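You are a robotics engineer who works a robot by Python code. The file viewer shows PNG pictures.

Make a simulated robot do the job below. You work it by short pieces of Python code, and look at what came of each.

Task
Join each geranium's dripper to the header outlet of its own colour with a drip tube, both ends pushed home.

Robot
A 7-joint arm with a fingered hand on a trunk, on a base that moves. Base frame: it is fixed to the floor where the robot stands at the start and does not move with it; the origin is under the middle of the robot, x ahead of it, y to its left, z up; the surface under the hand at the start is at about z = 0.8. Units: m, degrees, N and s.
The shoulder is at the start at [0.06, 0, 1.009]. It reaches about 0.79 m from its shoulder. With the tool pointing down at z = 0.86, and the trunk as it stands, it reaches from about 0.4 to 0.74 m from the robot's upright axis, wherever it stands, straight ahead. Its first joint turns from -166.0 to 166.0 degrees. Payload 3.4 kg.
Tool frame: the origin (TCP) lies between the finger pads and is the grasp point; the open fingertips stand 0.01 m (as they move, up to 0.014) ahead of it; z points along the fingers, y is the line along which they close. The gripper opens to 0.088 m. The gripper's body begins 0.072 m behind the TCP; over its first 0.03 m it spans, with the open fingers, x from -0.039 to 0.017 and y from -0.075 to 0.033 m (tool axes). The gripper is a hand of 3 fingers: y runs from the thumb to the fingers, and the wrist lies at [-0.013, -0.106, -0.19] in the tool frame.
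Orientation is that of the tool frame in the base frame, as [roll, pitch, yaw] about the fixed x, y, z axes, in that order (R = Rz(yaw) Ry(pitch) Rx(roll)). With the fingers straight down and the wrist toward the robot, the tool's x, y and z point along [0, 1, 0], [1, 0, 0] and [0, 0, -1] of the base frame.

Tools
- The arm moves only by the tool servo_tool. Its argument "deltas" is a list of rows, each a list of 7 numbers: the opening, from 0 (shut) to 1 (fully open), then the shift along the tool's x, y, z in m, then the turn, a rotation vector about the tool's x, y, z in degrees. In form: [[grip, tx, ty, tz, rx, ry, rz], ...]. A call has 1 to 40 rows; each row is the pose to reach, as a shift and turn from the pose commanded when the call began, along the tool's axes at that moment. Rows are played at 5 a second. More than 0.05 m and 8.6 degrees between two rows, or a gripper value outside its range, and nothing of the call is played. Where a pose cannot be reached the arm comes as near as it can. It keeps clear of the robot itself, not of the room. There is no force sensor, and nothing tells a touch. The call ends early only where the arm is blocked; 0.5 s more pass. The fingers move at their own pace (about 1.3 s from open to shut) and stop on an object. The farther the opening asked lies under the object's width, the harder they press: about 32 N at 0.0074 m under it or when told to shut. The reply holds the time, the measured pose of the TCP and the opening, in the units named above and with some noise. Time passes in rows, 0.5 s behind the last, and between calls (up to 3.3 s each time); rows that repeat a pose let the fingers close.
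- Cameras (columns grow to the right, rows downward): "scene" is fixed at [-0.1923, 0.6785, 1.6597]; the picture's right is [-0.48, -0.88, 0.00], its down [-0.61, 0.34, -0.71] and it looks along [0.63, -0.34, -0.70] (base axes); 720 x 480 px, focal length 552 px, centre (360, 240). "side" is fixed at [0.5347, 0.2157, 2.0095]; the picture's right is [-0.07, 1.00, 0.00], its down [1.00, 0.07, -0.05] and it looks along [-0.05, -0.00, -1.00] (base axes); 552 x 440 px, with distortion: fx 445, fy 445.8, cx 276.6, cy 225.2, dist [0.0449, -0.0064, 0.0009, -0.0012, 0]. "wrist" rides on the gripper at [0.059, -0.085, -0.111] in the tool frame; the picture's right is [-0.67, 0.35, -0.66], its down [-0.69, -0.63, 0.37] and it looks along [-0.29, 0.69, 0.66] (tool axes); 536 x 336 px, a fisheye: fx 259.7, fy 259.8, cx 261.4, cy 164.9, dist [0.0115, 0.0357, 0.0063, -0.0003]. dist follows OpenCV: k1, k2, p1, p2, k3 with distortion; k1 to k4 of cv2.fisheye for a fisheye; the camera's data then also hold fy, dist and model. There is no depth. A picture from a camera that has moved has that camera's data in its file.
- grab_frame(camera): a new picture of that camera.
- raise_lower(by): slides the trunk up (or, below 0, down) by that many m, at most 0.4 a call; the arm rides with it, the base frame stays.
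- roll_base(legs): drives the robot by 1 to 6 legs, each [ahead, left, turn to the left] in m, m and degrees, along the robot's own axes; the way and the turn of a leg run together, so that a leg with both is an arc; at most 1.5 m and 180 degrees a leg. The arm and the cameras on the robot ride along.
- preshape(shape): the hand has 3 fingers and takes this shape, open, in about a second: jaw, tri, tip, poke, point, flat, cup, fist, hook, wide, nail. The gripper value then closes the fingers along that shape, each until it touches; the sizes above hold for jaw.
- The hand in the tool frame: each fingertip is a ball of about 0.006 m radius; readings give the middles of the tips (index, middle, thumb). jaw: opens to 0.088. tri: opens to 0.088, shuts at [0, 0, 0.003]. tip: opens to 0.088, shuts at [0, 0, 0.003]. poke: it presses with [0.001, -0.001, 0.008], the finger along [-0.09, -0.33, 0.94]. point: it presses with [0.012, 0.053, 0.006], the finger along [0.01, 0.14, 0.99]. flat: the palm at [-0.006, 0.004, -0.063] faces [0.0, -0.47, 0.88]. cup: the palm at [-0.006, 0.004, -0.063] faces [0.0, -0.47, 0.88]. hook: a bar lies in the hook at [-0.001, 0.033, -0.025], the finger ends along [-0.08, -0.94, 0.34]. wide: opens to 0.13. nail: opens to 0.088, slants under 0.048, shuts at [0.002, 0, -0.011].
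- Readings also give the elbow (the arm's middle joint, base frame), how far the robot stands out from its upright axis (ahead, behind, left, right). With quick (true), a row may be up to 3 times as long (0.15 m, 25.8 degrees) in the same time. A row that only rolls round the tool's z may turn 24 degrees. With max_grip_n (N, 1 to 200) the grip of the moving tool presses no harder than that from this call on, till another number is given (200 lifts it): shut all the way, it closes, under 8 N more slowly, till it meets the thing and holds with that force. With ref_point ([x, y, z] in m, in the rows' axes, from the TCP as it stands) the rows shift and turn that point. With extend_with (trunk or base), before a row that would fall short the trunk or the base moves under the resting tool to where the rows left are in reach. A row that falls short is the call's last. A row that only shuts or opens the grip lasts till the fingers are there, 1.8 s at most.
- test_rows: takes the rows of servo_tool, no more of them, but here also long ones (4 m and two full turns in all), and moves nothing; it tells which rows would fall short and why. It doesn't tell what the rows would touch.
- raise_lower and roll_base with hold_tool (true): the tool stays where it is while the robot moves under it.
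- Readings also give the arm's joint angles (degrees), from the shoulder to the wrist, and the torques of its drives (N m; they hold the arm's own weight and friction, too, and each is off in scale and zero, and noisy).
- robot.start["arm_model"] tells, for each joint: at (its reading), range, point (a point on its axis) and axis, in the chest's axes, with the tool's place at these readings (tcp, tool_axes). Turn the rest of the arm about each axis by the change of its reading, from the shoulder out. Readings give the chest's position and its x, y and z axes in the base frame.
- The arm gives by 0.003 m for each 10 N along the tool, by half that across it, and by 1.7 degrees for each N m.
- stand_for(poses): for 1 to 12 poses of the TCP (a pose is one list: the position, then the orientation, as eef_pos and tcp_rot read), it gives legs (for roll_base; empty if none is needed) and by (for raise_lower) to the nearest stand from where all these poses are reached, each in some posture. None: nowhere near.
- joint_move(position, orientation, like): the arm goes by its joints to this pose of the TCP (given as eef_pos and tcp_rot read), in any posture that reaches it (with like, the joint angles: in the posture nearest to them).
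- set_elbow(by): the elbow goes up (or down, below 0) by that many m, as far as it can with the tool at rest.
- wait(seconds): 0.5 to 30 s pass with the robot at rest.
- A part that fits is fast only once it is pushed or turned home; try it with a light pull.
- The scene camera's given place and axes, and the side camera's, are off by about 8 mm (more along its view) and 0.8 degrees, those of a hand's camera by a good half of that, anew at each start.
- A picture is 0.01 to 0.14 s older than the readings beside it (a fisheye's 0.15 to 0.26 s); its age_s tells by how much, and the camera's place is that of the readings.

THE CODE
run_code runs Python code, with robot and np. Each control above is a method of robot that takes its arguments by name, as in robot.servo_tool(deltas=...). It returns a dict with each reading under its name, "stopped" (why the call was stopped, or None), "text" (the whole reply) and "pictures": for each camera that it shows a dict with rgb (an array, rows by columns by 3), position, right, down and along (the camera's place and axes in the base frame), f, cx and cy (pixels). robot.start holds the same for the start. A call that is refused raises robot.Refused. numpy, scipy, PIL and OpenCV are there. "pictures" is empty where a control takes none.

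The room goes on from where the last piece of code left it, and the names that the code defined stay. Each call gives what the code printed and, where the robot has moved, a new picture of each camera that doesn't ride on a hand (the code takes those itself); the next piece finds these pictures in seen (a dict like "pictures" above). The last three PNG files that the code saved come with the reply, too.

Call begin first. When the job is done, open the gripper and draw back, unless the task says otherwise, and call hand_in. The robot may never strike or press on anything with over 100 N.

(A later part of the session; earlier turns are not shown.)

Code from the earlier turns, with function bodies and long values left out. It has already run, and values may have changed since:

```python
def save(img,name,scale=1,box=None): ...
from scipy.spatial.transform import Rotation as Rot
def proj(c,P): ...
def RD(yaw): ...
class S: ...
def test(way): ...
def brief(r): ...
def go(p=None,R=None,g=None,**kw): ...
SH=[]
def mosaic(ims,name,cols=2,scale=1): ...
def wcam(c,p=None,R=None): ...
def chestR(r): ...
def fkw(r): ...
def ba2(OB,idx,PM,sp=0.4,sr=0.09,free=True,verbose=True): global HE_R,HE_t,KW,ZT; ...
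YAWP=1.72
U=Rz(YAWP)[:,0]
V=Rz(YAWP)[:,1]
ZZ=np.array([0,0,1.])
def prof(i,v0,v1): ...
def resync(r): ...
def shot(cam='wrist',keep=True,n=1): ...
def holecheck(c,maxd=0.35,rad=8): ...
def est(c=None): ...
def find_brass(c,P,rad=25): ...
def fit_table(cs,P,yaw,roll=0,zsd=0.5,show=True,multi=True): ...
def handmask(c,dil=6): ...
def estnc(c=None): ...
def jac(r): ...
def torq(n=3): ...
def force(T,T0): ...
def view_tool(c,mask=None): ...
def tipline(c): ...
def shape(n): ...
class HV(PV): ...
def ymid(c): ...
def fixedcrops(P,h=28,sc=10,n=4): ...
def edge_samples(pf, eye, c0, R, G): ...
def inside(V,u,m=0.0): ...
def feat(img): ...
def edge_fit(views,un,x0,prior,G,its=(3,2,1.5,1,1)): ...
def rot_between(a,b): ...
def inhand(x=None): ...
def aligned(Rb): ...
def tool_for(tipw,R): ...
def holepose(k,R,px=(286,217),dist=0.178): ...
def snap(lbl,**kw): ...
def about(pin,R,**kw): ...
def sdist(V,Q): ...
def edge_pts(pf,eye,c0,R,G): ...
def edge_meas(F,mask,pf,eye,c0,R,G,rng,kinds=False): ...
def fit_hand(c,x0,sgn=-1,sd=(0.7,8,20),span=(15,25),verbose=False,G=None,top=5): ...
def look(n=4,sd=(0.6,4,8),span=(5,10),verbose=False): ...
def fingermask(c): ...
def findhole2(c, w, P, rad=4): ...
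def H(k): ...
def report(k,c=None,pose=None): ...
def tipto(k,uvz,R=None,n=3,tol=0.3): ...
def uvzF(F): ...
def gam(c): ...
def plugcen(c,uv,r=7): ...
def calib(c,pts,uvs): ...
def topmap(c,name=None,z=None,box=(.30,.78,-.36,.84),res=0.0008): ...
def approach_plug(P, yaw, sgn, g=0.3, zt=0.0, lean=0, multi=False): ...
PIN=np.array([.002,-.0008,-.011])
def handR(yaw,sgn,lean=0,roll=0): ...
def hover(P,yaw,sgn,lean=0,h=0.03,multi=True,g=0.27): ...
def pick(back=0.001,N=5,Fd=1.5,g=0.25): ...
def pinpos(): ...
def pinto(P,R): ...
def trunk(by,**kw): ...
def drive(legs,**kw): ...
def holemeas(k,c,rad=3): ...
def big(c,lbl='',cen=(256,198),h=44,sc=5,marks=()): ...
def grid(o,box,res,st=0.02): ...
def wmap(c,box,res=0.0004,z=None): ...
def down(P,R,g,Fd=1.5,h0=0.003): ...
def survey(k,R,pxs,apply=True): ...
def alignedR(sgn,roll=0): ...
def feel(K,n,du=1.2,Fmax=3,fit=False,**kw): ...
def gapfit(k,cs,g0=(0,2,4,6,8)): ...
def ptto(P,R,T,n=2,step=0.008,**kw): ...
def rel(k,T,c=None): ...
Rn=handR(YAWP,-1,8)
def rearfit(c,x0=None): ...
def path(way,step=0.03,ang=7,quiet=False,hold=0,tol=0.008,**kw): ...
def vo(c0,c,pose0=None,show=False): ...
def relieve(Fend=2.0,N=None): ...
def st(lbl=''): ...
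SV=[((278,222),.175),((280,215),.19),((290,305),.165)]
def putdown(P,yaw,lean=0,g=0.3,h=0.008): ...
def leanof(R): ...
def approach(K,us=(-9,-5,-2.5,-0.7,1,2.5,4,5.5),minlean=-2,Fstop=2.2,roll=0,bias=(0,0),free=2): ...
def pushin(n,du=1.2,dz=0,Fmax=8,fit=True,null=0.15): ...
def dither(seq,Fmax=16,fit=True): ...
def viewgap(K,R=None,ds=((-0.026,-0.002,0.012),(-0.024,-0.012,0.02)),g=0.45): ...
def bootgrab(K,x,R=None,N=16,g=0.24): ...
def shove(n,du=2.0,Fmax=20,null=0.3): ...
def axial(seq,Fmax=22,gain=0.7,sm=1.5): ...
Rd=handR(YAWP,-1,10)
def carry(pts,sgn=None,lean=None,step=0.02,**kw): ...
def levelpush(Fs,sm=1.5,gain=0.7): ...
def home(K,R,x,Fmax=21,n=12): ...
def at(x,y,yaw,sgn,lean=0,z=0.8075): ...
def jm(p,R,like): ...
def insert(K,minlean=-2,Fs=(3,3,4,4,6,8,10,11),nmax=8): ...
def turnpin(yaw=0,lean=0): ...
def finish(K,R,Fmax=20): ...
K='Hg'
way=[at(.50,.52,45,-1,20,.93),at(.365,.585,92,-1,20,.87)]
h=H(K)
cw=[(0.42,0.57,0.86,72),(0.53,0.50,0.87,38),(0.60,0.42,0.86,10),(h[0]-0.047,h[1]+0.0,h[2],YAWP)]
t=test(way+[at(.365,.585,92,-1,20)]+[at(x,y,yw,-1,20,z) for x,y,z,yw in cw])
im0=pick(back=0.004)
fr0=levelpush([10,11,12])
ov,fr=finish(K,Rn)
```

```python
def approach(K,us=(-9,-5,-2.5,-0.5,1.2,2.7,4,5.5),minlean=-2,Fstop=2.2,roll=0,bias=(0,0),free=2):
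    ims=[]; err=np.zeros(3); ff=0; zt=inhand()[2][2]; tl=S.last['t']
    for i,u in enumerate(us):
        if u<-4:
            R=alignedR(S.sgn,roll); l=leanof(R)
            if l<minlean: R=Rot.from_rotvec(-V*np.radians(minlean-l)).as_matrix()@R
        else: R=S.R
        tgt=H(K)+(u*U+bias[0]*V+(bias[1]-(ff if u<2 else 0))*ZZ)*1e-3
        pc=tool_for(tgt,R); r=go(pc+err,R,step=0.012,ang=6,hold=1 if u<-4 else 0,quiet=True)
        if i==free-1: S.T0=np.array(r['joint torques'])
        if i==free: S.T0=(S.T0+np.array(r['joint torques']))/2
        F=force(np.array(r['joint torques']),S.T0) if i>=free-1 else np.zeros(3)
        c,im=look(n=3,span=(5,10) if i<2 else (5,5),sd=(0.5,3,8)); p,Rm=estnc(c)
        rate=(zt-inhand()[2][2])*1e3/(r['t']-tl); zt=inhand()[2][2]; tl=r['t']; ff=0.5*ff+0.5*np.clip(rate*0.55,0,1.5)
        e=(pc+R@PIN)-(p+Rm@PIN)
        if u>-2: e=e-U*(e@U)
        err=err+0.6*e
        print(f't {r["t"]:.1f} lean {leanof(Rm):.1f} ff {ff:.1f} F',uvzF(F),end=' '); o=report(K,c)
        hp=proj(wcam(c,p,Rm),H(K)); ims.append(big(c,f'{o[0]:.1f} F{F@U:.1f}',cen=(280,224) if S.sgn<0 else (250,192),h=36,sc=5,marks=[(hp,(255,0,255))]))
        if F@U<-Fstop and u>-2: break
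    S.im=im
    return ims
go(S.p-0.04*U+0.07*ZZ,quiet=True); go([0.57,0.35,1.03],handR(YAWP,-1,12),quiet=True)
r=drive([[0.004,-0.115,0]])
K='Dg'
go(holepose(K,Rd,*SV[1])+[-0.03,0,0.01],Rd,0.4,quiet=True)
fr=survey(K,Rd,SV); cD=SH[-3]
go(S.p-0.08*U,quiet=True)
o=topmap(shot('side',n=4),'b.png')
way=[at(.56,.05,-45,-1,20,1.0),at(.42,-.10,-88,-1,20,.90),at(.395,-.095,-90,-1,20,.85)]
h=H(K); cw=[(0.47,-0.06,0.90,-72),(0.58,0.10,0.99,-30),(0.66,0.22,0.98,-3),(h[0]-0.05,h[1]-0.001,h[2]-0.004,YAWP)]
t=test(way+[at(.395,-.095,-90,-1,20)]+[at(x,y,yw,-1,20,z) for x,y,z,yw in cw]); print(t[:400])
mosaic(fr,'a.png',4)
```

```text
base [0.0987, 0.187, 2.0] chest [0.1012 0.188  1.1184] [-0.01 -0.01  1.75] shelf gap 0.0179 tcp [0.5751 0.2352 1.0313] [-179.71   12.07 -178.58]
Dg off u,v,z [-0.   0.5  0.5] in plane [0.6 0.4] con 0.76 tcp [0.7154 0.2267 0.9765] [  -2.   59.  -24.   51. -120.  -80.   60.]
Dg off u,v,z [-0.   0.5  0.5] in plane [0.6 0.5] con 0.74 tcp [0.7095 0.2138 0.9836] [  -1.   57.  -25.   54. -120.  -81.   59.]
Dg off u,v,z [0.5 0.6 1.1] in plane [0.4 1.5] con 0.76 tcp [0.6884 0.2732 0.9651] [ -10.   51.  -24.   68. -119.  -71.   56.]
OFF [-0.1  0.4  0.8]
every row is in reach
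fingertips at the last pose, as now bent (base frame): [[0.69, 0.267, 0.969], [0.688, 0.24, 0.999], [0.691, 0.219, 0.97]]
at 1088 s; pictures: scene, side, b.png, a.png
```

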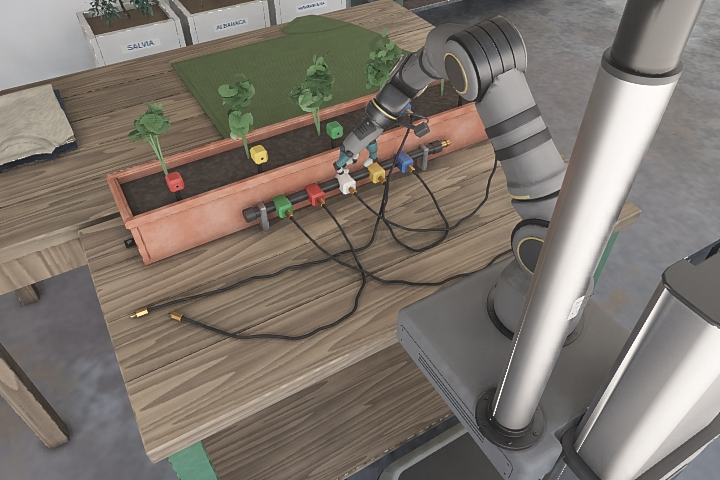

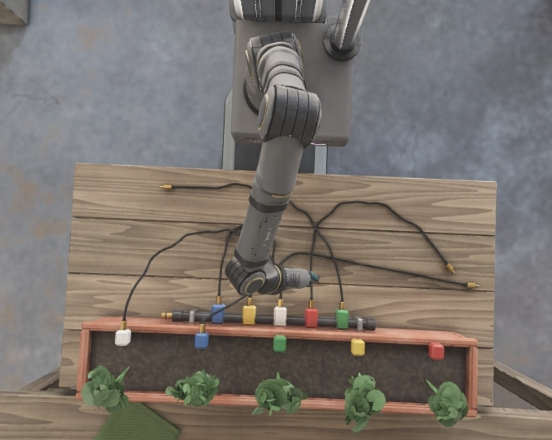

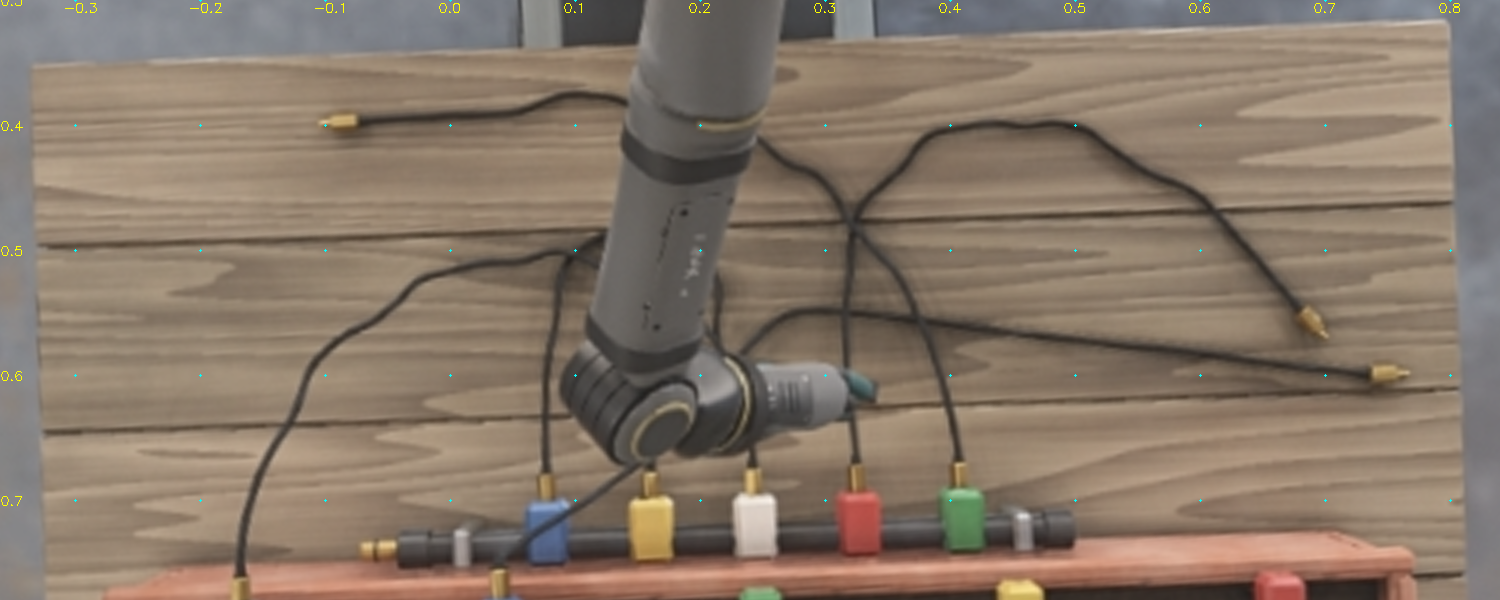

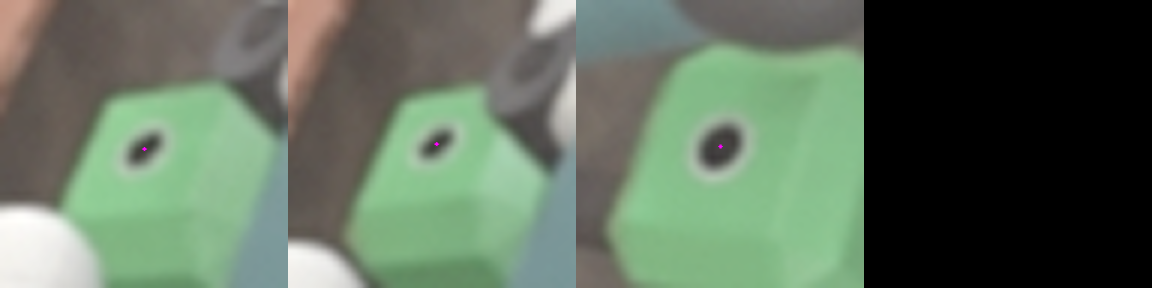

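```python
path(way[:2],quiet=True)
im,c=hover((0.396,-0.087),-87,-1,21); brief(S.last)
t=test([at(.396,-.087,S.py,-1,21)]+[at(x,y,yw,-1,21,z) for x,y,z,yw in cw]); print(t[:200])
mosaic([im,gam(c)],'a.png',2)
```

```text
plug [ 0.3959 -0.0827  0.8066] yaw -83.7 pitch 1.9 roll 0.0 cost 0.0363
t 1093.3 p [ 0.3949 -0.1037  0.8332] rpy [179.9, 20.9, 92.5] err mm [-2.8  0.2  1.9] ang 0.48 w 0.0245 q [24, 45, -39, 134, -51, -53, 3] ch [0.101, 0.1879, 1.1184] stop None
every row is in reach
fingertips at the last pose, as now bent (base frame): [[0.689, 0.26, 0.968], [0.687, 0.24, 0.999], [0.69, 0.224, 0.97]]
at 1093 s; pictures: scene, side, a.png
```

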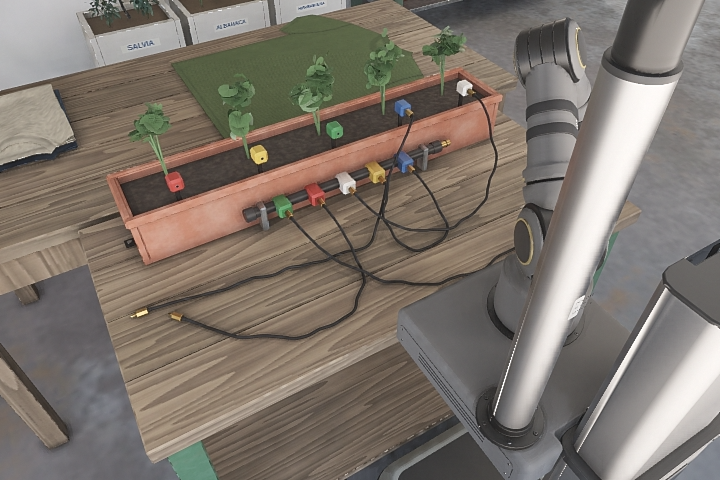

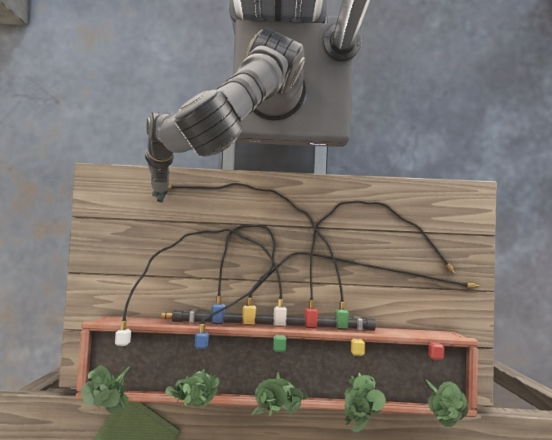

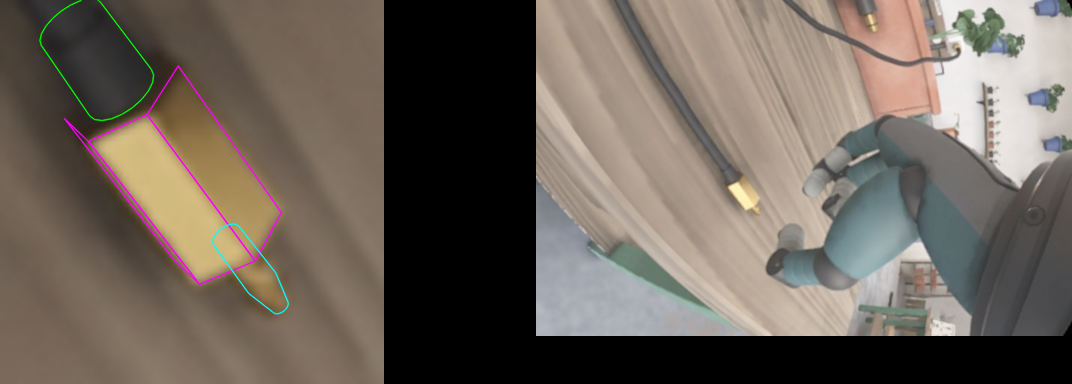

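```python
def insert(K,minlean=-2,Fs=(3,3,4,4,5,6,8,10,11),steep=24,back=None):
    c,im1=look(span=(10,20),sd=(0.6,6,15)); o=report(K); S.im1=im1
    if S.x[4]+minlean>steep:
        print('too steep')
        if back: carry(back,step=0.035,lean=8)
        return []
    fr=approach(K,minlean=minlean,bias=(0,-0.4),Fstop=1.2)
    o=report(K)
    if o[0]<1.2: print('shallow contact: stop'); return fr
    go(g=0.0,max_grip_n=14,quiet=True)
    return fr+levelpush(Fs)
im0=pick(back=0.005)
carry(cw,step=0.04,max_grip_n=9)
fr=insert(K,minlean=4,back=[(0.58,0.15,0.96,-20),(0.45,0.0,0.83,-70)]); print(S.last['joint angles'])
if fr: mosaic(fr,'a.png',5,0.85)
mosaic([im0,S.im1],'b.png',2,0.7)
```

```text
down: pinch height mm 6.3 F [1.2 1.2 4.4] xy err [1.2 1.1]
in hand [ -3.4  -1.7  -8.2   0.6 -16.2  -8.4] tip [-24.6  -1.9  -2. ] +- [0.  0.1 0. ] px [283.3 241.4] score 19.4
width 0.0094
in hand [-3.7 -1.6 -9.1 -5.2  8.1 19.9] tip [-25.4   0.4 -12.2] +- [0.5 1.6 2. ] px [297.9 236. ] score 20.3
tip-hole u,v,z mm [-25.5   3.    7.9] axis yaw 5.9 up 28.9
in hand [-3.3 -1.6 -9.3 -4.4 12.1  3.5] tip [-24.8   0.  -13.9] +- [0.2 0.4 0.2] px [299.2 235.5] score 21.8
t 1109.0 lean 3.8 ff 0.4 F [0. 0. 0.] tip-hole u,v,z mm [-10.6   1.    2.1] axis yaw -1.1 up 15.9
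in hand [-3.4 -1.7 -9.4 -3.4 14.4  5.1] tip [-24.7  -0.4 -14.9] +- [0.2 0.4 0.3] px [300.2 235.7] score 21.5
t 1109.5 lean 3.8 ff 0.7 F [ 0.  0. -0.] tip-hole u,v,z mm [-5.7 -1.3  0.4] axis yaw -1.1 up 18.1
in hand [-3.3 -1.6 -9.4 -2.4 15.9 12.7] tip [-24.4  -0.7 -15.4] +- [0.2 0.2 0.4] px [300.4 235.6] score 21.9
t 1110.2 lean 3.8 ff 0.6 F [ 0.2  0.1 -0.2] tip-hole u,v,z mm [-2.4 -0.6 -0.8] axis yaw -2.2 up 19.6
in hand [-3.5 -1.5 -9.3  0.3 19.4 61.7] tip [-24.2  -1.6 -16.6] +- [0.1 0.4 0.5] px [301.4 236.3] score 23.8
t 1110.8 lean 3.8 ff 0.8 F [ 0.3  0.2 -0.3] tip-hole u,v,z mm [ 0.4 -0.5 -0.5] axis yaw -5.0 up 23.1
in hand [-3.3 -1.8 -9.8  0.2 21.1 13.6] tip [-23.8  -1.8 -17.7] +- [0.1 0.2 0.2] px [302.4 235.8] score 24.1
t 1111.7 lean 3.9 ff 0.8 F [ 0.   0.3 -0.6] tip-hole u,v,z mm [ 2.7 -0.2  0.9] axis yaw -4.9 up 25.0
in hand [ -2.8  -1.6 -10.2   1.8  20.9  30.6] tip [-23.3  -2.2 -18.1] +- [0.2 0.5 0.2] px [302.1 235.8] score 22.0
t 1112.3 lean 3.9 ff 0.5 F [-1.3  0.4 -1. ] tip-hole u,v,z mm [ 3.5 -0.3 -0.7] axis yaw -6.4 up 24.7
tip-hole u,v,z mm [ 3.5 -0.3 -0.7] axis yaw -6.4 up 24.7
in hand [ -2.1  -1.6 -10.2   1.5  23.9  49.1] tip [-22.2  -2.1 -19.1] +- [0.1 0.1 0.2] px [302.4 234.1] score 23.6
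F [-2.7  0.8 -0.8] centre [-17.    0.6  -8.7] tip-hole u,v,z mm [ 2.4 -1.5  1.5] axis yaw -6.2 up 27.6
in hand [ -1.4  -1.7 -10.5   0.1  23.4  71.2] tip [-21.6  -1.8 -19.2] +- [0.1 0.1 0.1] px [302.1 233. ] score 26.2
F [-2.2  1.2 -1.3] centre [-17.9   0.4  -7. ] tip-hole u,v,z mm [ 1.6 -1.2  3. ] axis yaw -4.8 up 27.1
in hand [-0.9 -1.2 -9.8  2.7 22.1 32.4] tip [-21.2  -2.2 -18.1] +- [0.  0.2 0.2] px [299.9 233.7] score 26.9
F [-4.7  2.2 -1.4] centre [-18.1  -0.1  -6. ] tip-hole u,v,z mm [ 1.5 -2.7  3.6] axis yaw -7.5 up 25.8
in hand [-1.4 -1.4 -9.6  4.5 20.5 38.8] tip [-21.9  -3.  -17.4] +- [0.  0.3 0.3] px [299.3 235.7] score 24.3
F [-4.4  2.4 -2.2] centre [-17.2  -0.3  -4.6] tip-hole u,v,z mm [ 2.6 -3.5  4.4] axis yaw -9.1 up 24.2
in hand [ -0.9  -1.4  -9.3   5.1  19.4 -22.6] tip [-21.5  -3.2 -16.7] +- [0.  0.1 0.2] px [297.8 235.9] score 24.8
F [-3.9  1.6 -3. ] centre [-17.5   0.8  -3.9] tip-hole u,v,z mm [ 2.4 -2.6  4.8] axis yaw -9.8 up 23.1
in hand [-0.9 -1.3 -9.   6.7 20.1 37.2] tip [-21.4  -3.7 -16.5] +- [0.1 0.1 0.1] px [297.3 236.5] score 26.6
F [-4.8  2.  -3.5] centre [-16.5   0.   -3.2] tip-hole u,v,z mm [ 3.2 -4.   5.6] axis yaw -11.5 up 23.7
lost?
[-2.0, 66.5, -25.0, 40.9, -118.3, -82.2, 71.0]
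at 1117 s; pictures: scene, side, a.png, b.png
```

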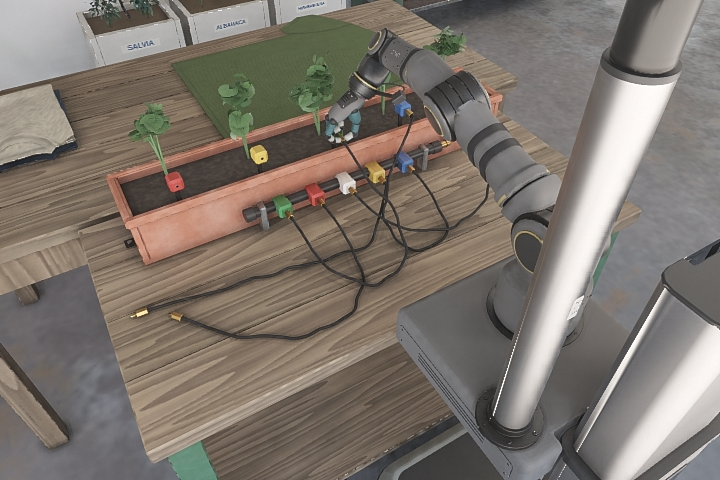

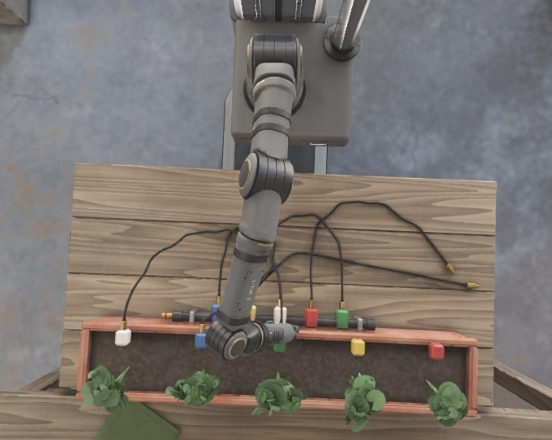

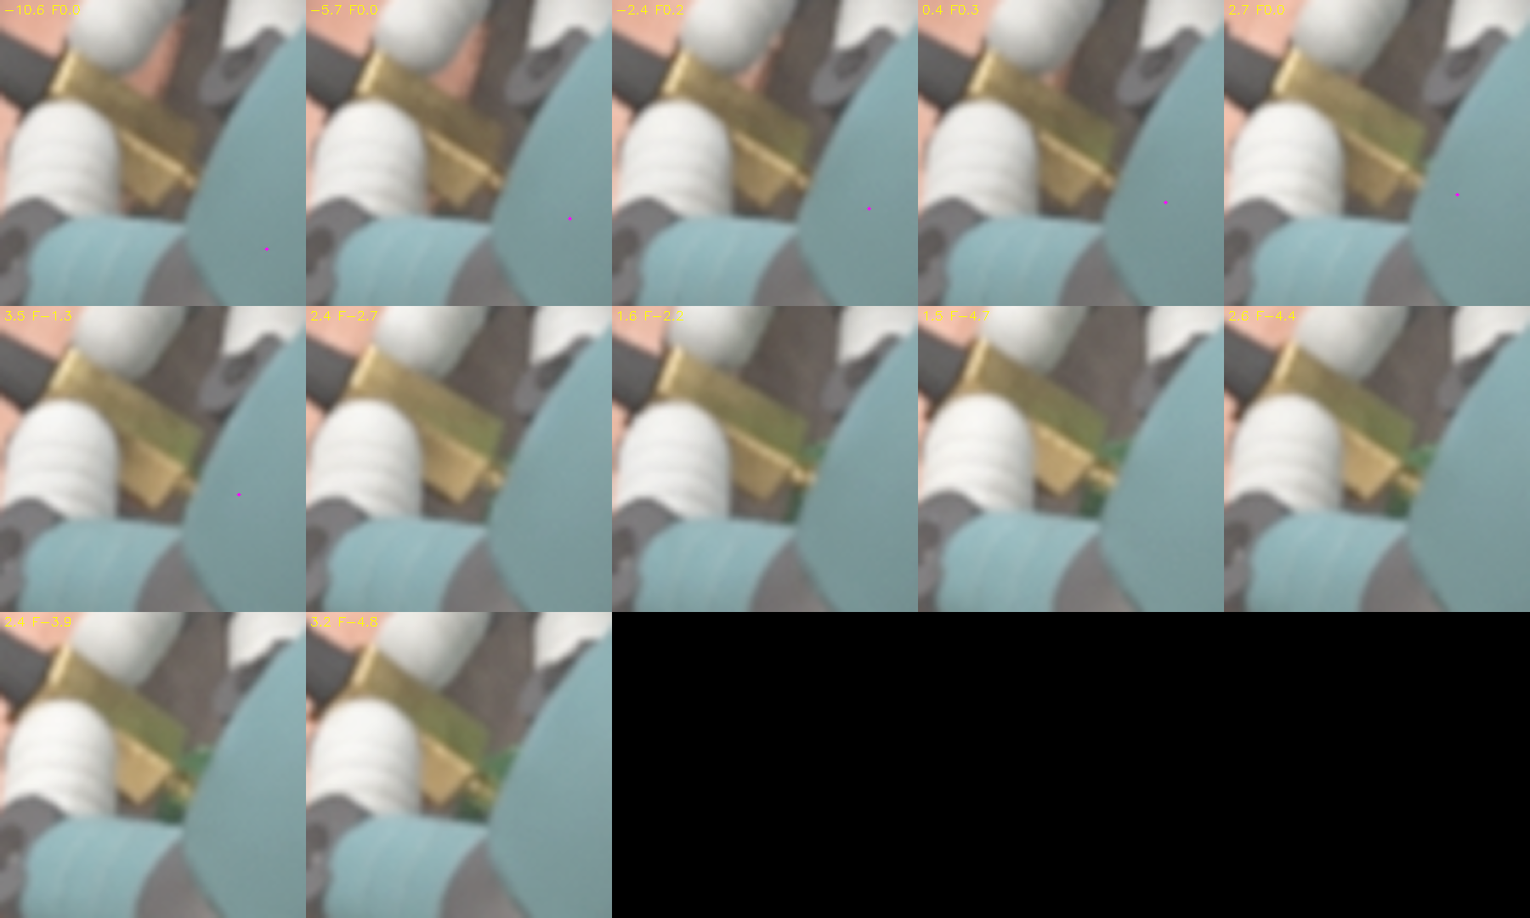

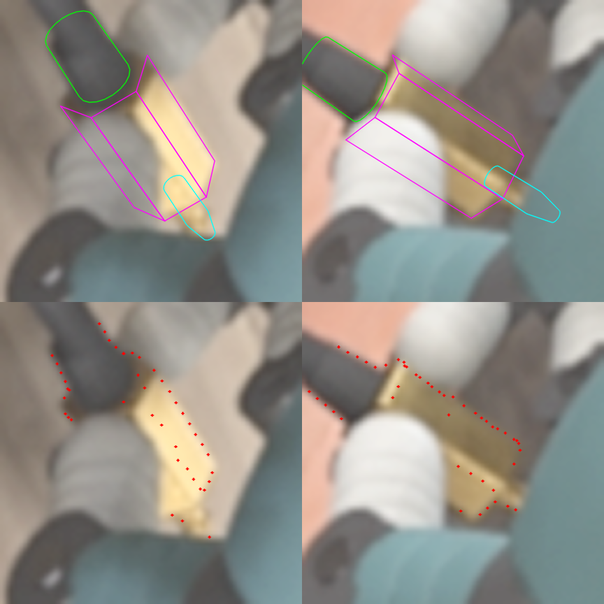

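```python
def levelpush(Fs,sm=1.5,gain=0.7):
    out=[]; F=force(np.array(S.last['joint torques']),S.T0); c=S.c
    for Ft in Fs:
        o=rel(K,inhand()[0],c)
        dv=np.clip(-gain*o[1],-sm*.5,sm*.5); dz=np.clip(-gain*o[2],-sm,sm); du=np.clip((Ft+F@U)*0.3,-1,1.5)
        r=go(S.p+(du*U+dv*V+dz*ZZ)*1e-3,quiet=True,tol=0.025); F=force(np.array(r['joint torques']),S.T0)
        S.x[3]*=0.5
        c,im=look(n=3,span=(5,10),sd=(0.5,2,8)); print('F',uvzF(F),'centre',rel(K,inhand()[0],c),end=' '); o=report(K,c)
        p,Rm=estnc(c); out.append(big(c,f'{o[0]:.1f} F{F@U:.1f}',cen=(280,224) if S.sgn<0 else (250,192),h=36,sc=5))
        if abs(o[1]+o[2]*0.85)>3.5 or abs(o[2])>8 or o[0]<0.5: print('lost?'); break
    return out
S.x[3]=0; S.x[4]=10
fr=levelpush([4,4,5,6]); mosaic(fr+[big(S.c,cen=(288,230),h=18,sc=10)],'a.png',5,0.85)
```

```text
in hand [-0.7 -1.4 -8.8 -1.   8.9 34. ] tip [-22.4  -1.  -12.3] +- [0.1 0.2 0.4] px [294.1 235.1] score 25.2
F [-4.7  2.7 -3.6] centre [-16.6  -0.5  -2.3] tip-hole u,v,z mm [ 4.8 -1.8  2.6] axis yaw -3.4 up 12.6
in hand [-0.9 -1.5 -8.5 -1.   6.5 40.6] tip [-22.7  -1.1 -11. ] +- [0.1 0.2 0.2] px [292.8 235.9] score 26.2
F [-4.1  1.6 -3.4] centre [-16.6   0.5  -1.5] tip-hole u,v,z mm [ 5.1 -0.8  2.4] axis yaw -3.4 up 10.2
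in hand [-0.8 -1.5 -8.3 -1.1  3.6 42.5] tip [-22.8  -1.1  -9.6] +- [0.  0.1 0. ] px [291.1 236.4] score 24.4
F [-3.3  1.7 -3.8] centre [-16.7  -0.3  -1.2] tip-hole u,v,z mm [ 5.1 -1.6  1.6] axis yaw -3.3 up 7.3
in hand [-1.2 -1.6 -8.  -1.6  2.6 35.2] tip [-23.2  -0.9  -9. ] +- [0.  0.1 0.3] px [290.9 236.8] score 24.3
F [-3.6  1.2 -4.3] centre [-16.2  -0.3  -0.2] tip-hole u,v,z mm [ 5.7 -1.3  2.2] axis yaw -2.7 up 6.3
at 1119 s; pictures: scene, side, a.png
```

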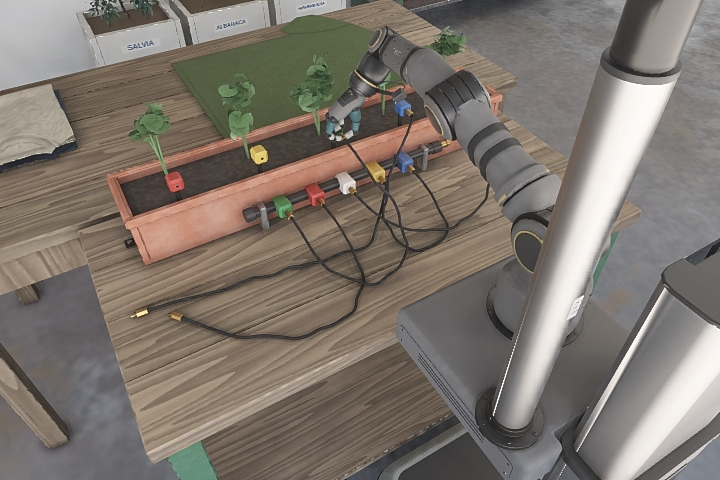

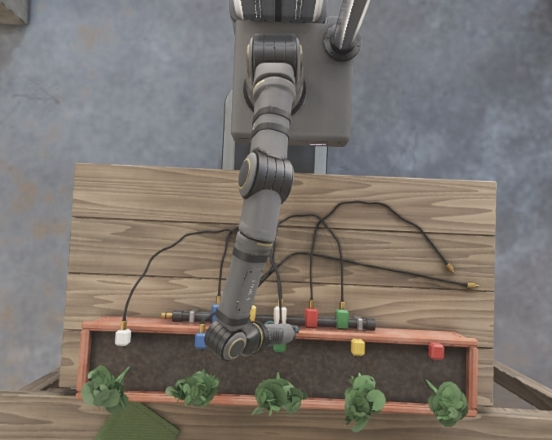

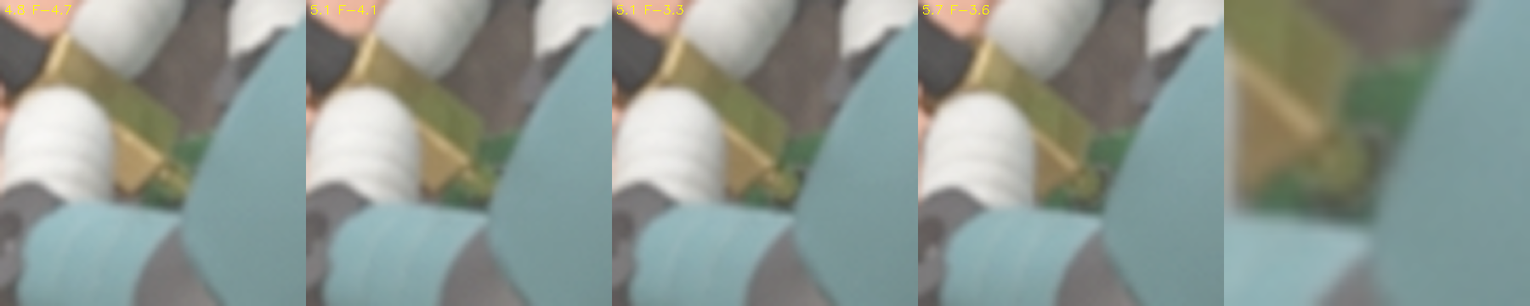

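```python
go(S.p+0.0005*ZZ,quiet=True,tol=0.025); turnpin(1,3); fr0=levelpush([8,10,11,12])
o=report(K)
if o[0]>6:
    ov,fr=finish(K,Rd); mosaic(ov,'b.png',4,0.9); fr0+=fr
mosaic(fr0,'a.png',6,0.7)
```

```text
in hand [-1.  -1.6 -7.3 -1.  -3.5 45.2] tip [-22.9  -1.2  -6. ] +- [0.2 0.1 0.3] px [286.7 237.9] score 21.6
F [-5.   0.6 -3.2] centre [-15.   -0.4   0. ] tip-hole u,v,z mm [ 6.9 -1.3  1.2] axis yaw -2.4 up 3.2
in hand [-0.7 -1.5 -6.9 -0.4 -6.1 44.4] tip [-22.6  -1.4  -4.6] +- [0.1 0.2 0.3] px [284.5 238.2] score 20.6
F [-6.7  1.1 -2.8] centre [-14.6  -0.2   0.1] tip-hole u,v,z mm [ 7.3 -1.3  0.3] axis yaw -2.9 up 0.6
in hand [-0.6 -1.6 -7.   0.1 -5.3 42.7] tip [-22.5  -1.7  -4.9] +- [0.  0.1 0.2] px [284.7 238.4] score 22.0
F [-7.5  0.8 -2.2] centre [-13.8   0.6  -0.1] tip-hole u,v,z mm [ 8.1 -0.8  0.5] axis yaw -3.5 up 1.4
in hand [-0.4 -1.6 -7.1  0.2 -4.8 41.6] tip [-22.3  -1.7  -5.2] +- [0.2 0.1 0.2] px [284.9 238.1] score 21.2
F [-8.9  1.5 -1.9] centre [-12.6  -0.   -0.1] tip-hole u,v,z mm [ 9.4 -1.3  0.6] axis yaw -3.5 up 1.9
tip-hole u,v,z mm [ 9.4 -1.3  0.6] axis yaw -3.5 up 1.9
  relieve [-5.6  0.7 -1.6] [-15.8   0.2   2.1]
  relieve [ 0.8  0.2 -2.2] [-16.8  -0.5   3. ]
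Dg gap mm 4.8 +- 0.4 [-0.2  0.   2.3 -3.1 -1.7] score 48.1
boot width 0.0014 F [-0.3  0.5 -1. ] PC [-29.9  -0.4  -1.8]
F [-3.5  0.6 -1.9] PC [-29.5  -1.1  -0.5] w 0.0013
F [-5.7  0.  -1.8] PC [-28.9  -0.6  -0.4] w 0.0013
F [-6.1  0.2 -2.3] PC [-28.9  -0.6  -0.3] w 0.0013
F [-10.8   0.6  -1.8] PC [-28.7   0.1   0.4] w 0.0013
F [-13.5   1.6  -1.6] PC [-27.9  -0.1   1.1] w 0.0013
F [-15.4   1.3  -1.6] PC [-27.4   1.7   1.2] w 0.0014
F [-11.3   2.4  -1.2] PC [-24.5   0.1  -0.2] w 0.0014
F [-12.7   2.6  -1.5] PC [-23.3   0.7  -0.4] w 0.0014
F [-18.5   2.7  -2.8] PC [-23.1   0.2  -0.4] w 0.0014
F [-23.3   2.2  -3. ] PC [-22.1   0.2  -0.6] w 0.0014
  relieve [-8.6  2.7 -2.1] [-21.9  -0.3   0.1]
  relieve [-2.6  1.2 -1.3] [-22.9  -0.1  -0. ]
  relieve [-0.5  0.5 -1.3] [-23.2  -0.3   0.1]
Dg gap mm -1.0 +- 0.4 [-0.3 -0.3  0.3 -1.4 42.8] score 48.5
at 1146 s; pictures: scene, side, b.png, a.png
```

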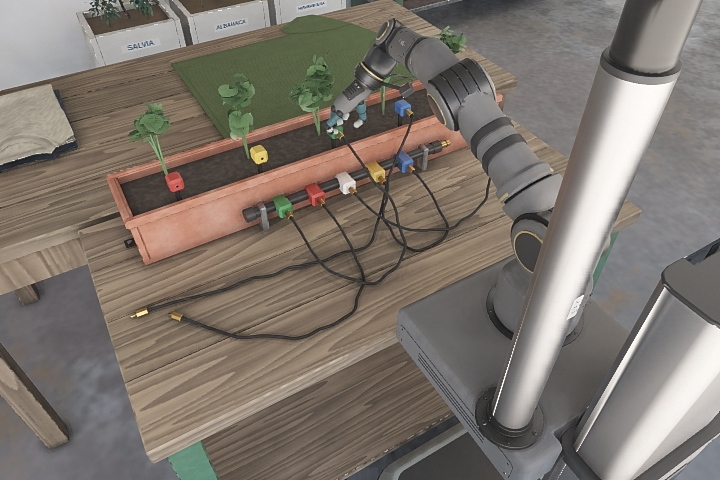

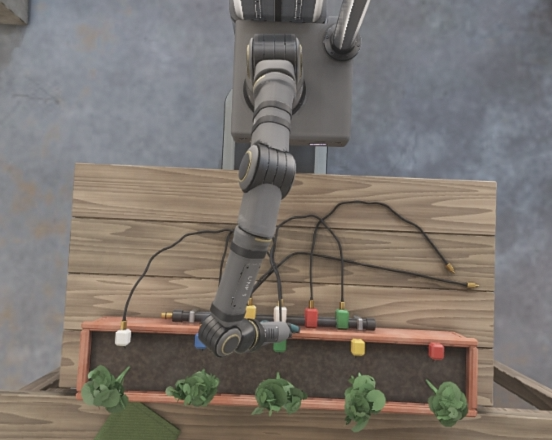

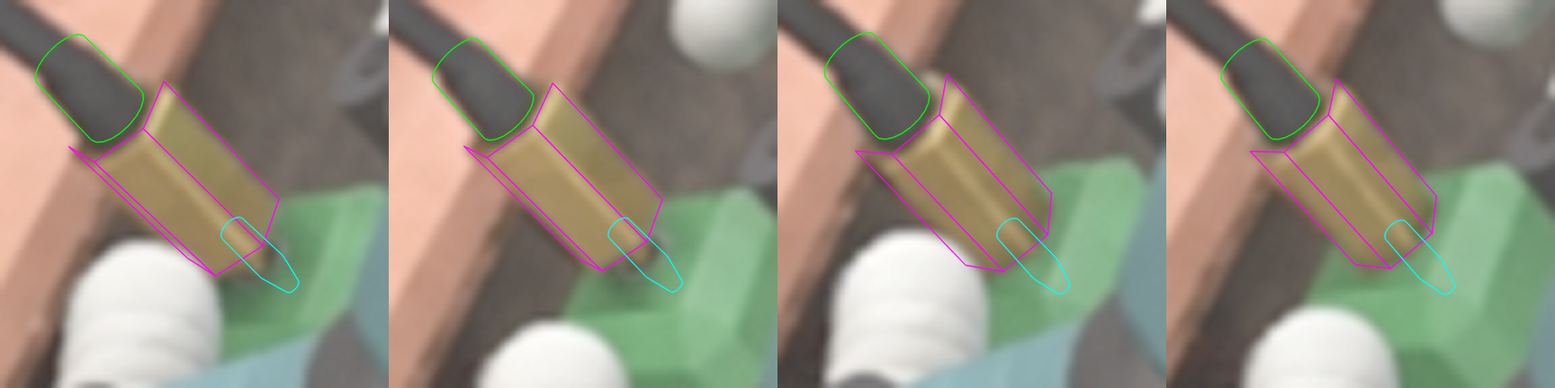

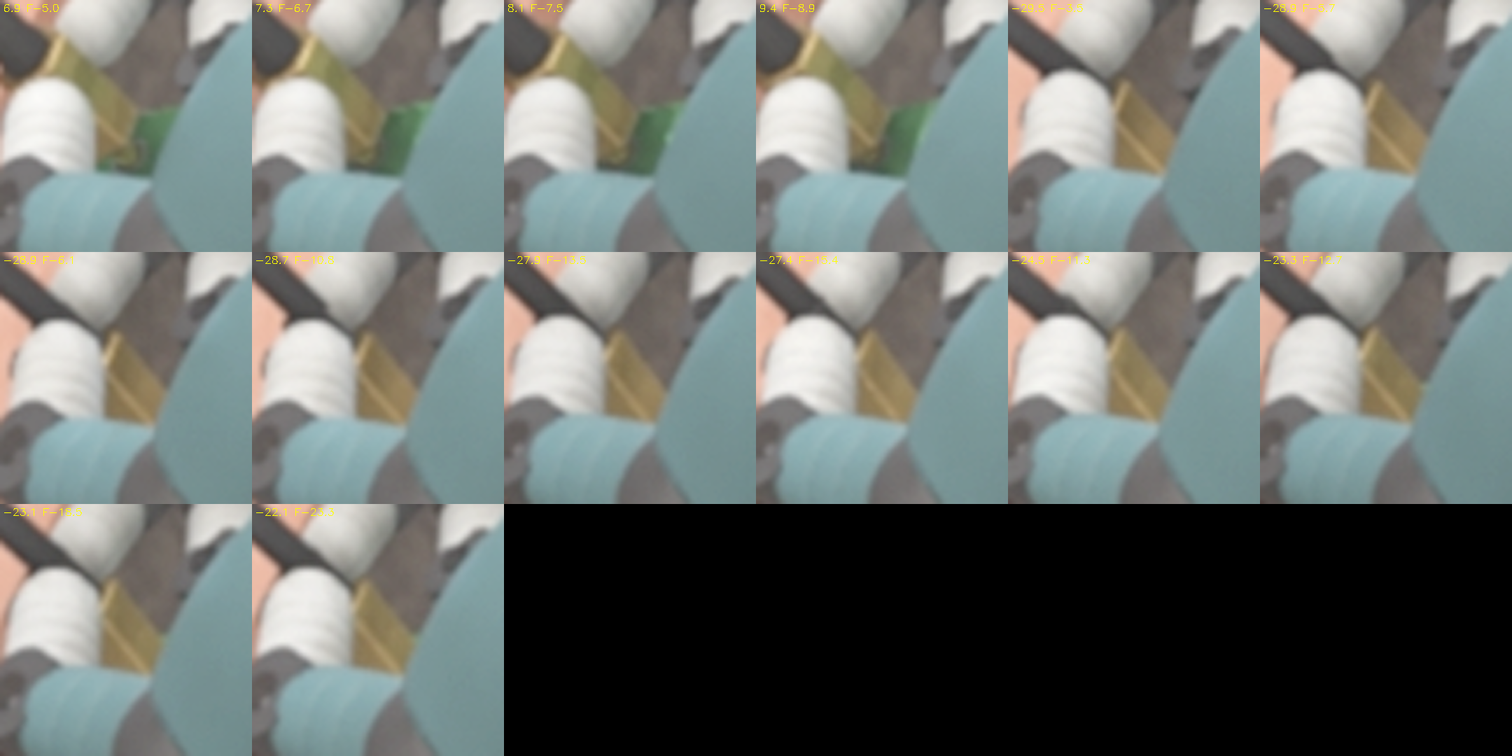

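```python
go(S.p-0.05*U+0.05*ZZ,quiet=True); go([0.56,0.26,1.05],RD(10),quiet=True)
r=drive([[-0.003,0.27,0]])
way=[at(.57,.68,88,1,0,.97),at(.598,.75,88,1,0,.86)]
t=test(way+[at(.598,.75,88,1,0),at(.615,.71,55,1,0,.83),at(.628,.665,25,1,0,.83),at(.628,.665,25,1,0)]); print(t[:300])
if t.startswith('every'):
    path(way,quiet=False)
    im,c=hover((0.598,0.75),88,1,0); mosaic([im,gam(c)],'a.png',2)
```

```text
base [0.088, 0.4543, 1.7] chest [0.0895 0.4543 1.1183] [-0.06 -0.03  2.01] shelf gap 0.0216 tcp [0.5472 0.5294 1.051 ] [179.95  -0.22 100.48]
would fall short: row 2, 3, 4, 5, 6 (row 2: joint 7 at its end (1 is at the shoulder); short by 0.035 m and 1.0 degrees; another posture of the arm reaches the last pose; with extend_with the robot looks for a place from which the rows are in reach)
fingertips at the last pose, as now bent (base fra
at 1153 s; pictures: scene, side
```

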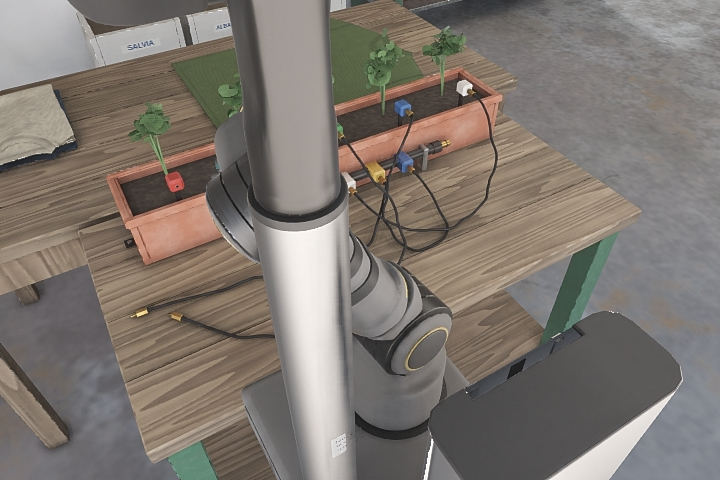

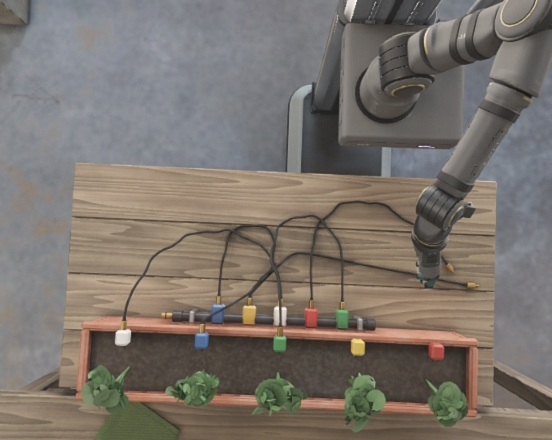

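```python
print(S.last['joint angles'])
go([0.52,0.56,1.06],RD(0),quiet=True)
jm([0.52,0.58,1.06],RD(0),[-10,25,30,115,20,40,-30])
t=test(way+[at(.598,.75,88,1,0),at(.615,.71,55,1,0,.83),at(.628,.665,25,1,0,.83),at(.628,.665,25,1,0)]); print(t[:300])
if t.startswith('every'):
    path(way,quiet=False)
    im,c=hover((0.598,0.75),88,1,0); mosaic([im,gam(c)],'a.png',2)
```

```text
[-96.3, 30.0, -102.0, 126.2, -115.0, -36.4, 127.3]
t 1158.2 p [0.52   0.5783 1.06  ] rpy [179.8, -0.1, 90.0] err mm [-0.1 -0.7 -1. ] ang 0.1 w 0.04 q [38, -13, 55, 128, -4, 24, 24] ch [0.0894, 0.4538, 1.1183] stop None
every row is in reach
fingertips at the last pose, as now bent (base frame): [[0.637, 0.641, 0.807], [0.617, 0.663, 0.836], [0.615, 0.689, 0.807]]
t 1161.6 p [0.5983 0.7499 0.8472] rpy [-179.8, 0.0, 87.9] err mm [-0.4  1.9 -1.8] ang 0.22 w 0.04 q [114, -59, 142, 90, 12, 14, 44] ch [0.0898, 0.4544, 1.1184] stop None
plug [0.6012 0.7469 0.8065] yaw 90.3 pitch -1.5 roll 3.6 cost 0.0336
at 1163 s; pictures: scene, side, a.png
```

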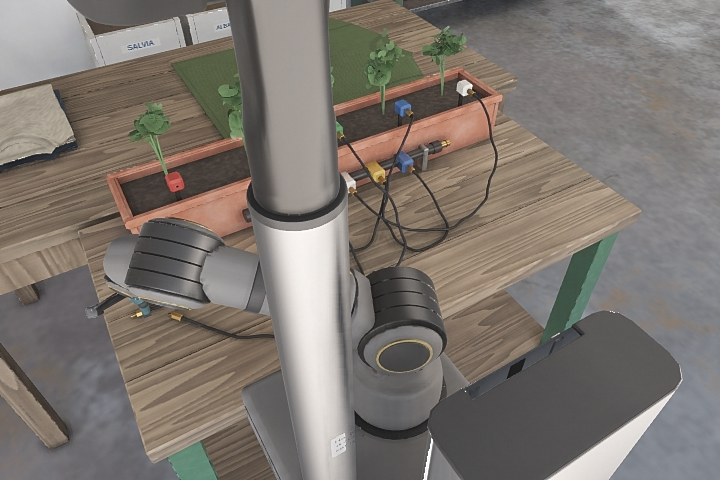

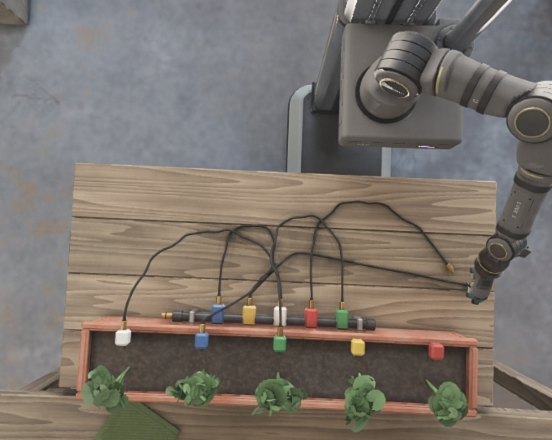

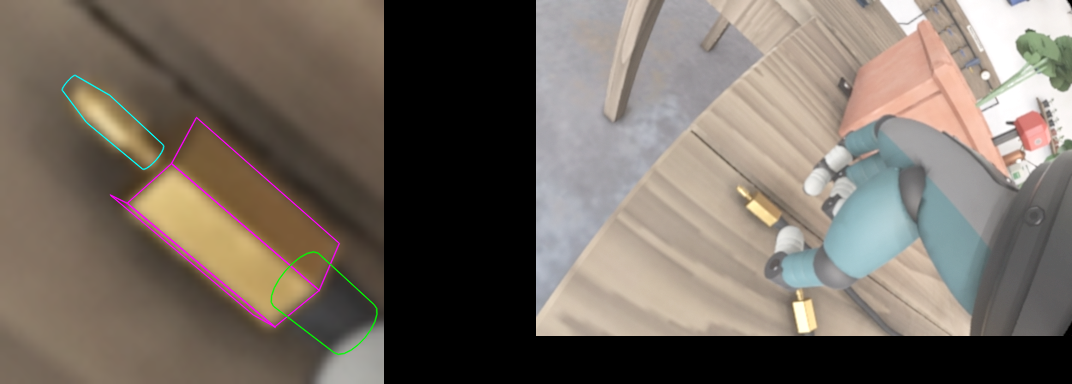

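```python
print(test([at(.62,.725,55,1,0,.83),at(.635,.69,22,1,0,.83),at(.635,.69,22,1,0)])[:200])
im0=pick(back=0.002)
carry([(.62,.725,.83,55),(.635,.69,.825,22)],step=0.012)
putdown((.635,.69),22,0,g=0.25)
go(S.p+[-0.03,0,0.10],quiet=True); go([0.52,0.58,1.06],RD(0),quiet=True)
r=drive([[0.004,-0.09,-0.2]])
jm([0.54,0.36,1.06],handR(YAWP,-1,12),[30,45,46,85,0,45,-97])
o=topmap(shot('side',n=4),'b.png')
```

```text
every row is in reach
fingertips at the last pose, as now bent (base frame): [[0.641, 0.674, 0.807], [0.624, 0.689, 0.836], [0.626, 0.707, 0.808]]
down: pinch height mm 5.9 F [-0.  -0.8  3.5] xy err [ 0.2 -0.4]
in hand [  4.4  -1.5 -12.9  -0.2   5.4  44.4] tip [ 26.3  -1.6 -14.9] +- [0.1 0.4 0.5] px [236.5 177.4] score 26.1
width 0.0075
base [0.0944, 0.3674, 1.8] chest [0.097  0.3649 1.1185] [-0.03 -0.03  1.88] shelf gap 0.0168 tcp [0.5265 0.4914 1.0595] [-179.64    0.22   89.82]
t 1189.7 p [0.5402 0.3595 1.0594] rpy [-179.9, 12.1, -178.1] err mm [-0.9 -0.1 -1.3] ang 0.14 w 0.0224 q [62, 17, 49, 106, 29, 65, -122] ch [0.0972, 0.3647, 1.1185] stop None
at 1190 s; pictures: scene, side, b.png
```

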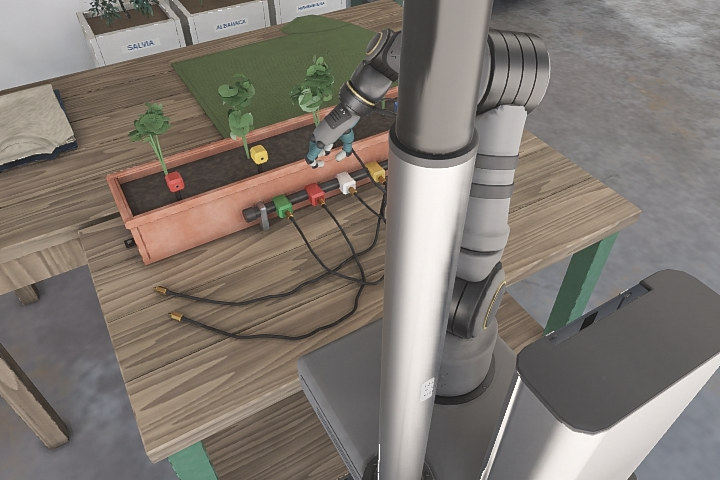

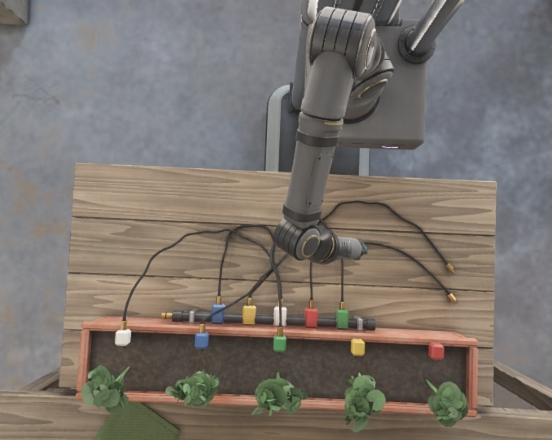

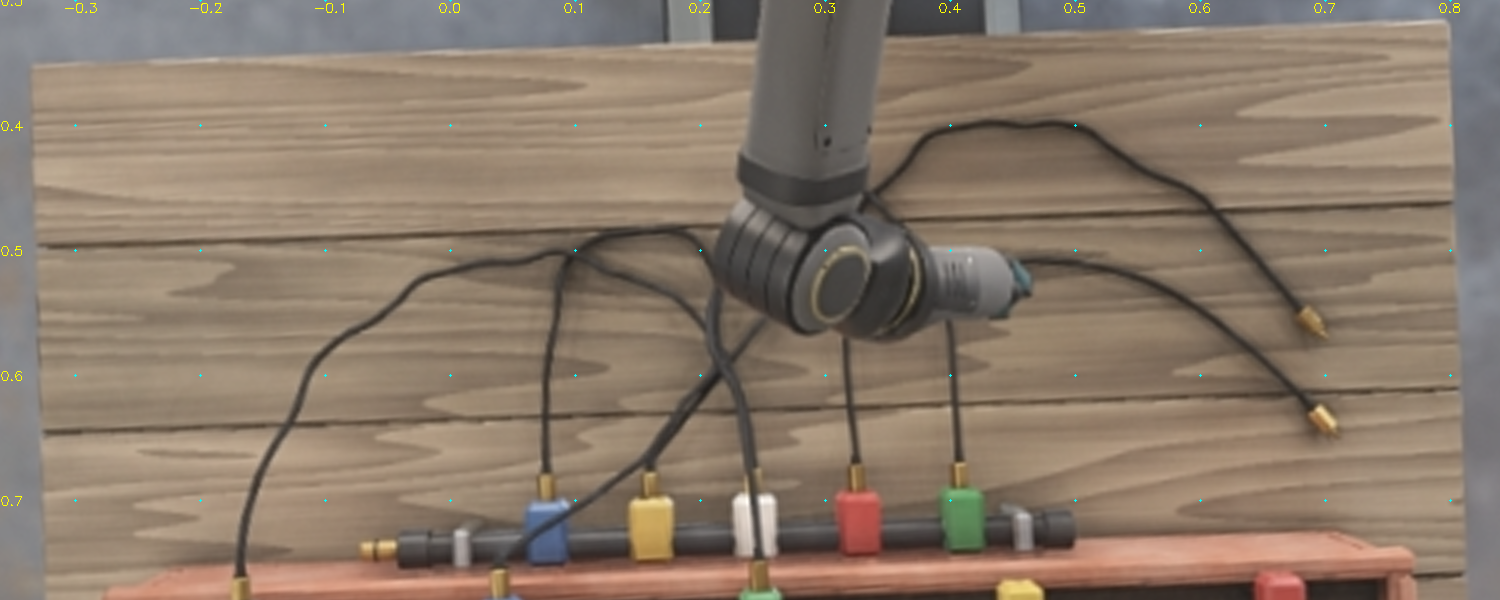

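```python
K='Dy'
go(holepose(K,Rd,*SV[1])+[-0.03,0,0.01],Rd,0.4,quiet=True)
fr=survey(K,Rd,SV); cD=SH[-3]
go(S.p-0.06*U,quiet=True)
way=[at(.63,.60,25,-1,21,.95),at(.635,.698,40,-1,21,.85)]
h=H(K); cw=[(0.64,0.66,0.88,30),(0.66,0.52,0.955,10),(h[0]-0.05,h[1]-0.001,h[2]-0.006,YAWP)]
t=test(way+[at(.635,.698,40,-1,21)]+[at(x,y,yw,-1,21,z) for x,y,z,yw in cw]); print(t[:400])
if t.startswith('every'):
    path(way,quiet=False)
    im,c=hover((0.635,0.698),40,-1,21); fr.append(im); save(gam(c),'b.png')
mosaic(fr,'a.png',4)
```

```text
Dy off u,v,z [ 1.1 -0.3  0.9] in plane [-1.3  2. ] con 0.78 tcp [0.71   0.4066 0.9765] [  26.   60.   35.   55.    8.   67. -103.]
Dy off u,v,z [ 1.  -0.3  0.7] in plane [-1.2  1.7] con 0.78 tcp [0.7041 0.3937 0.9836] [  28.   58.   36.   56.    9.   68. -104.]
Dy off u,v,z [0.5 0.2 0.9] in plane [-0.   1.3] con 0.78 tcp [0.683  0.4531 0.9651] [  26.   54.   37.   69.   10.   56. -101.]
OFF [1.3 0.2 0.4]
every row is in reach
fingertips at the last pose, as now bent (base frame): [[0.685, 0.446, 0.966], [0.683, 0.42, 0.997], [0.686, 0.399, 0.967]]
t 1200.6 p [0.6391 0.7027 0.8396] rpy [180.0, 21.0, -140.0] err mm [ 0.2  0.4 -0.8] ang 0.0 w 0.0336 q [-7, 83, 42, 41, 0, 58, -122] ch [0.0977, 0.3658, 1.1165] stop None
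plug [0.6366 0.6986 0.8066] yaw 43.2 pitch 0.1 roll -23.6 cost 0.0264
at 1202 s; pictures: scene, side, b.png, a.png
```

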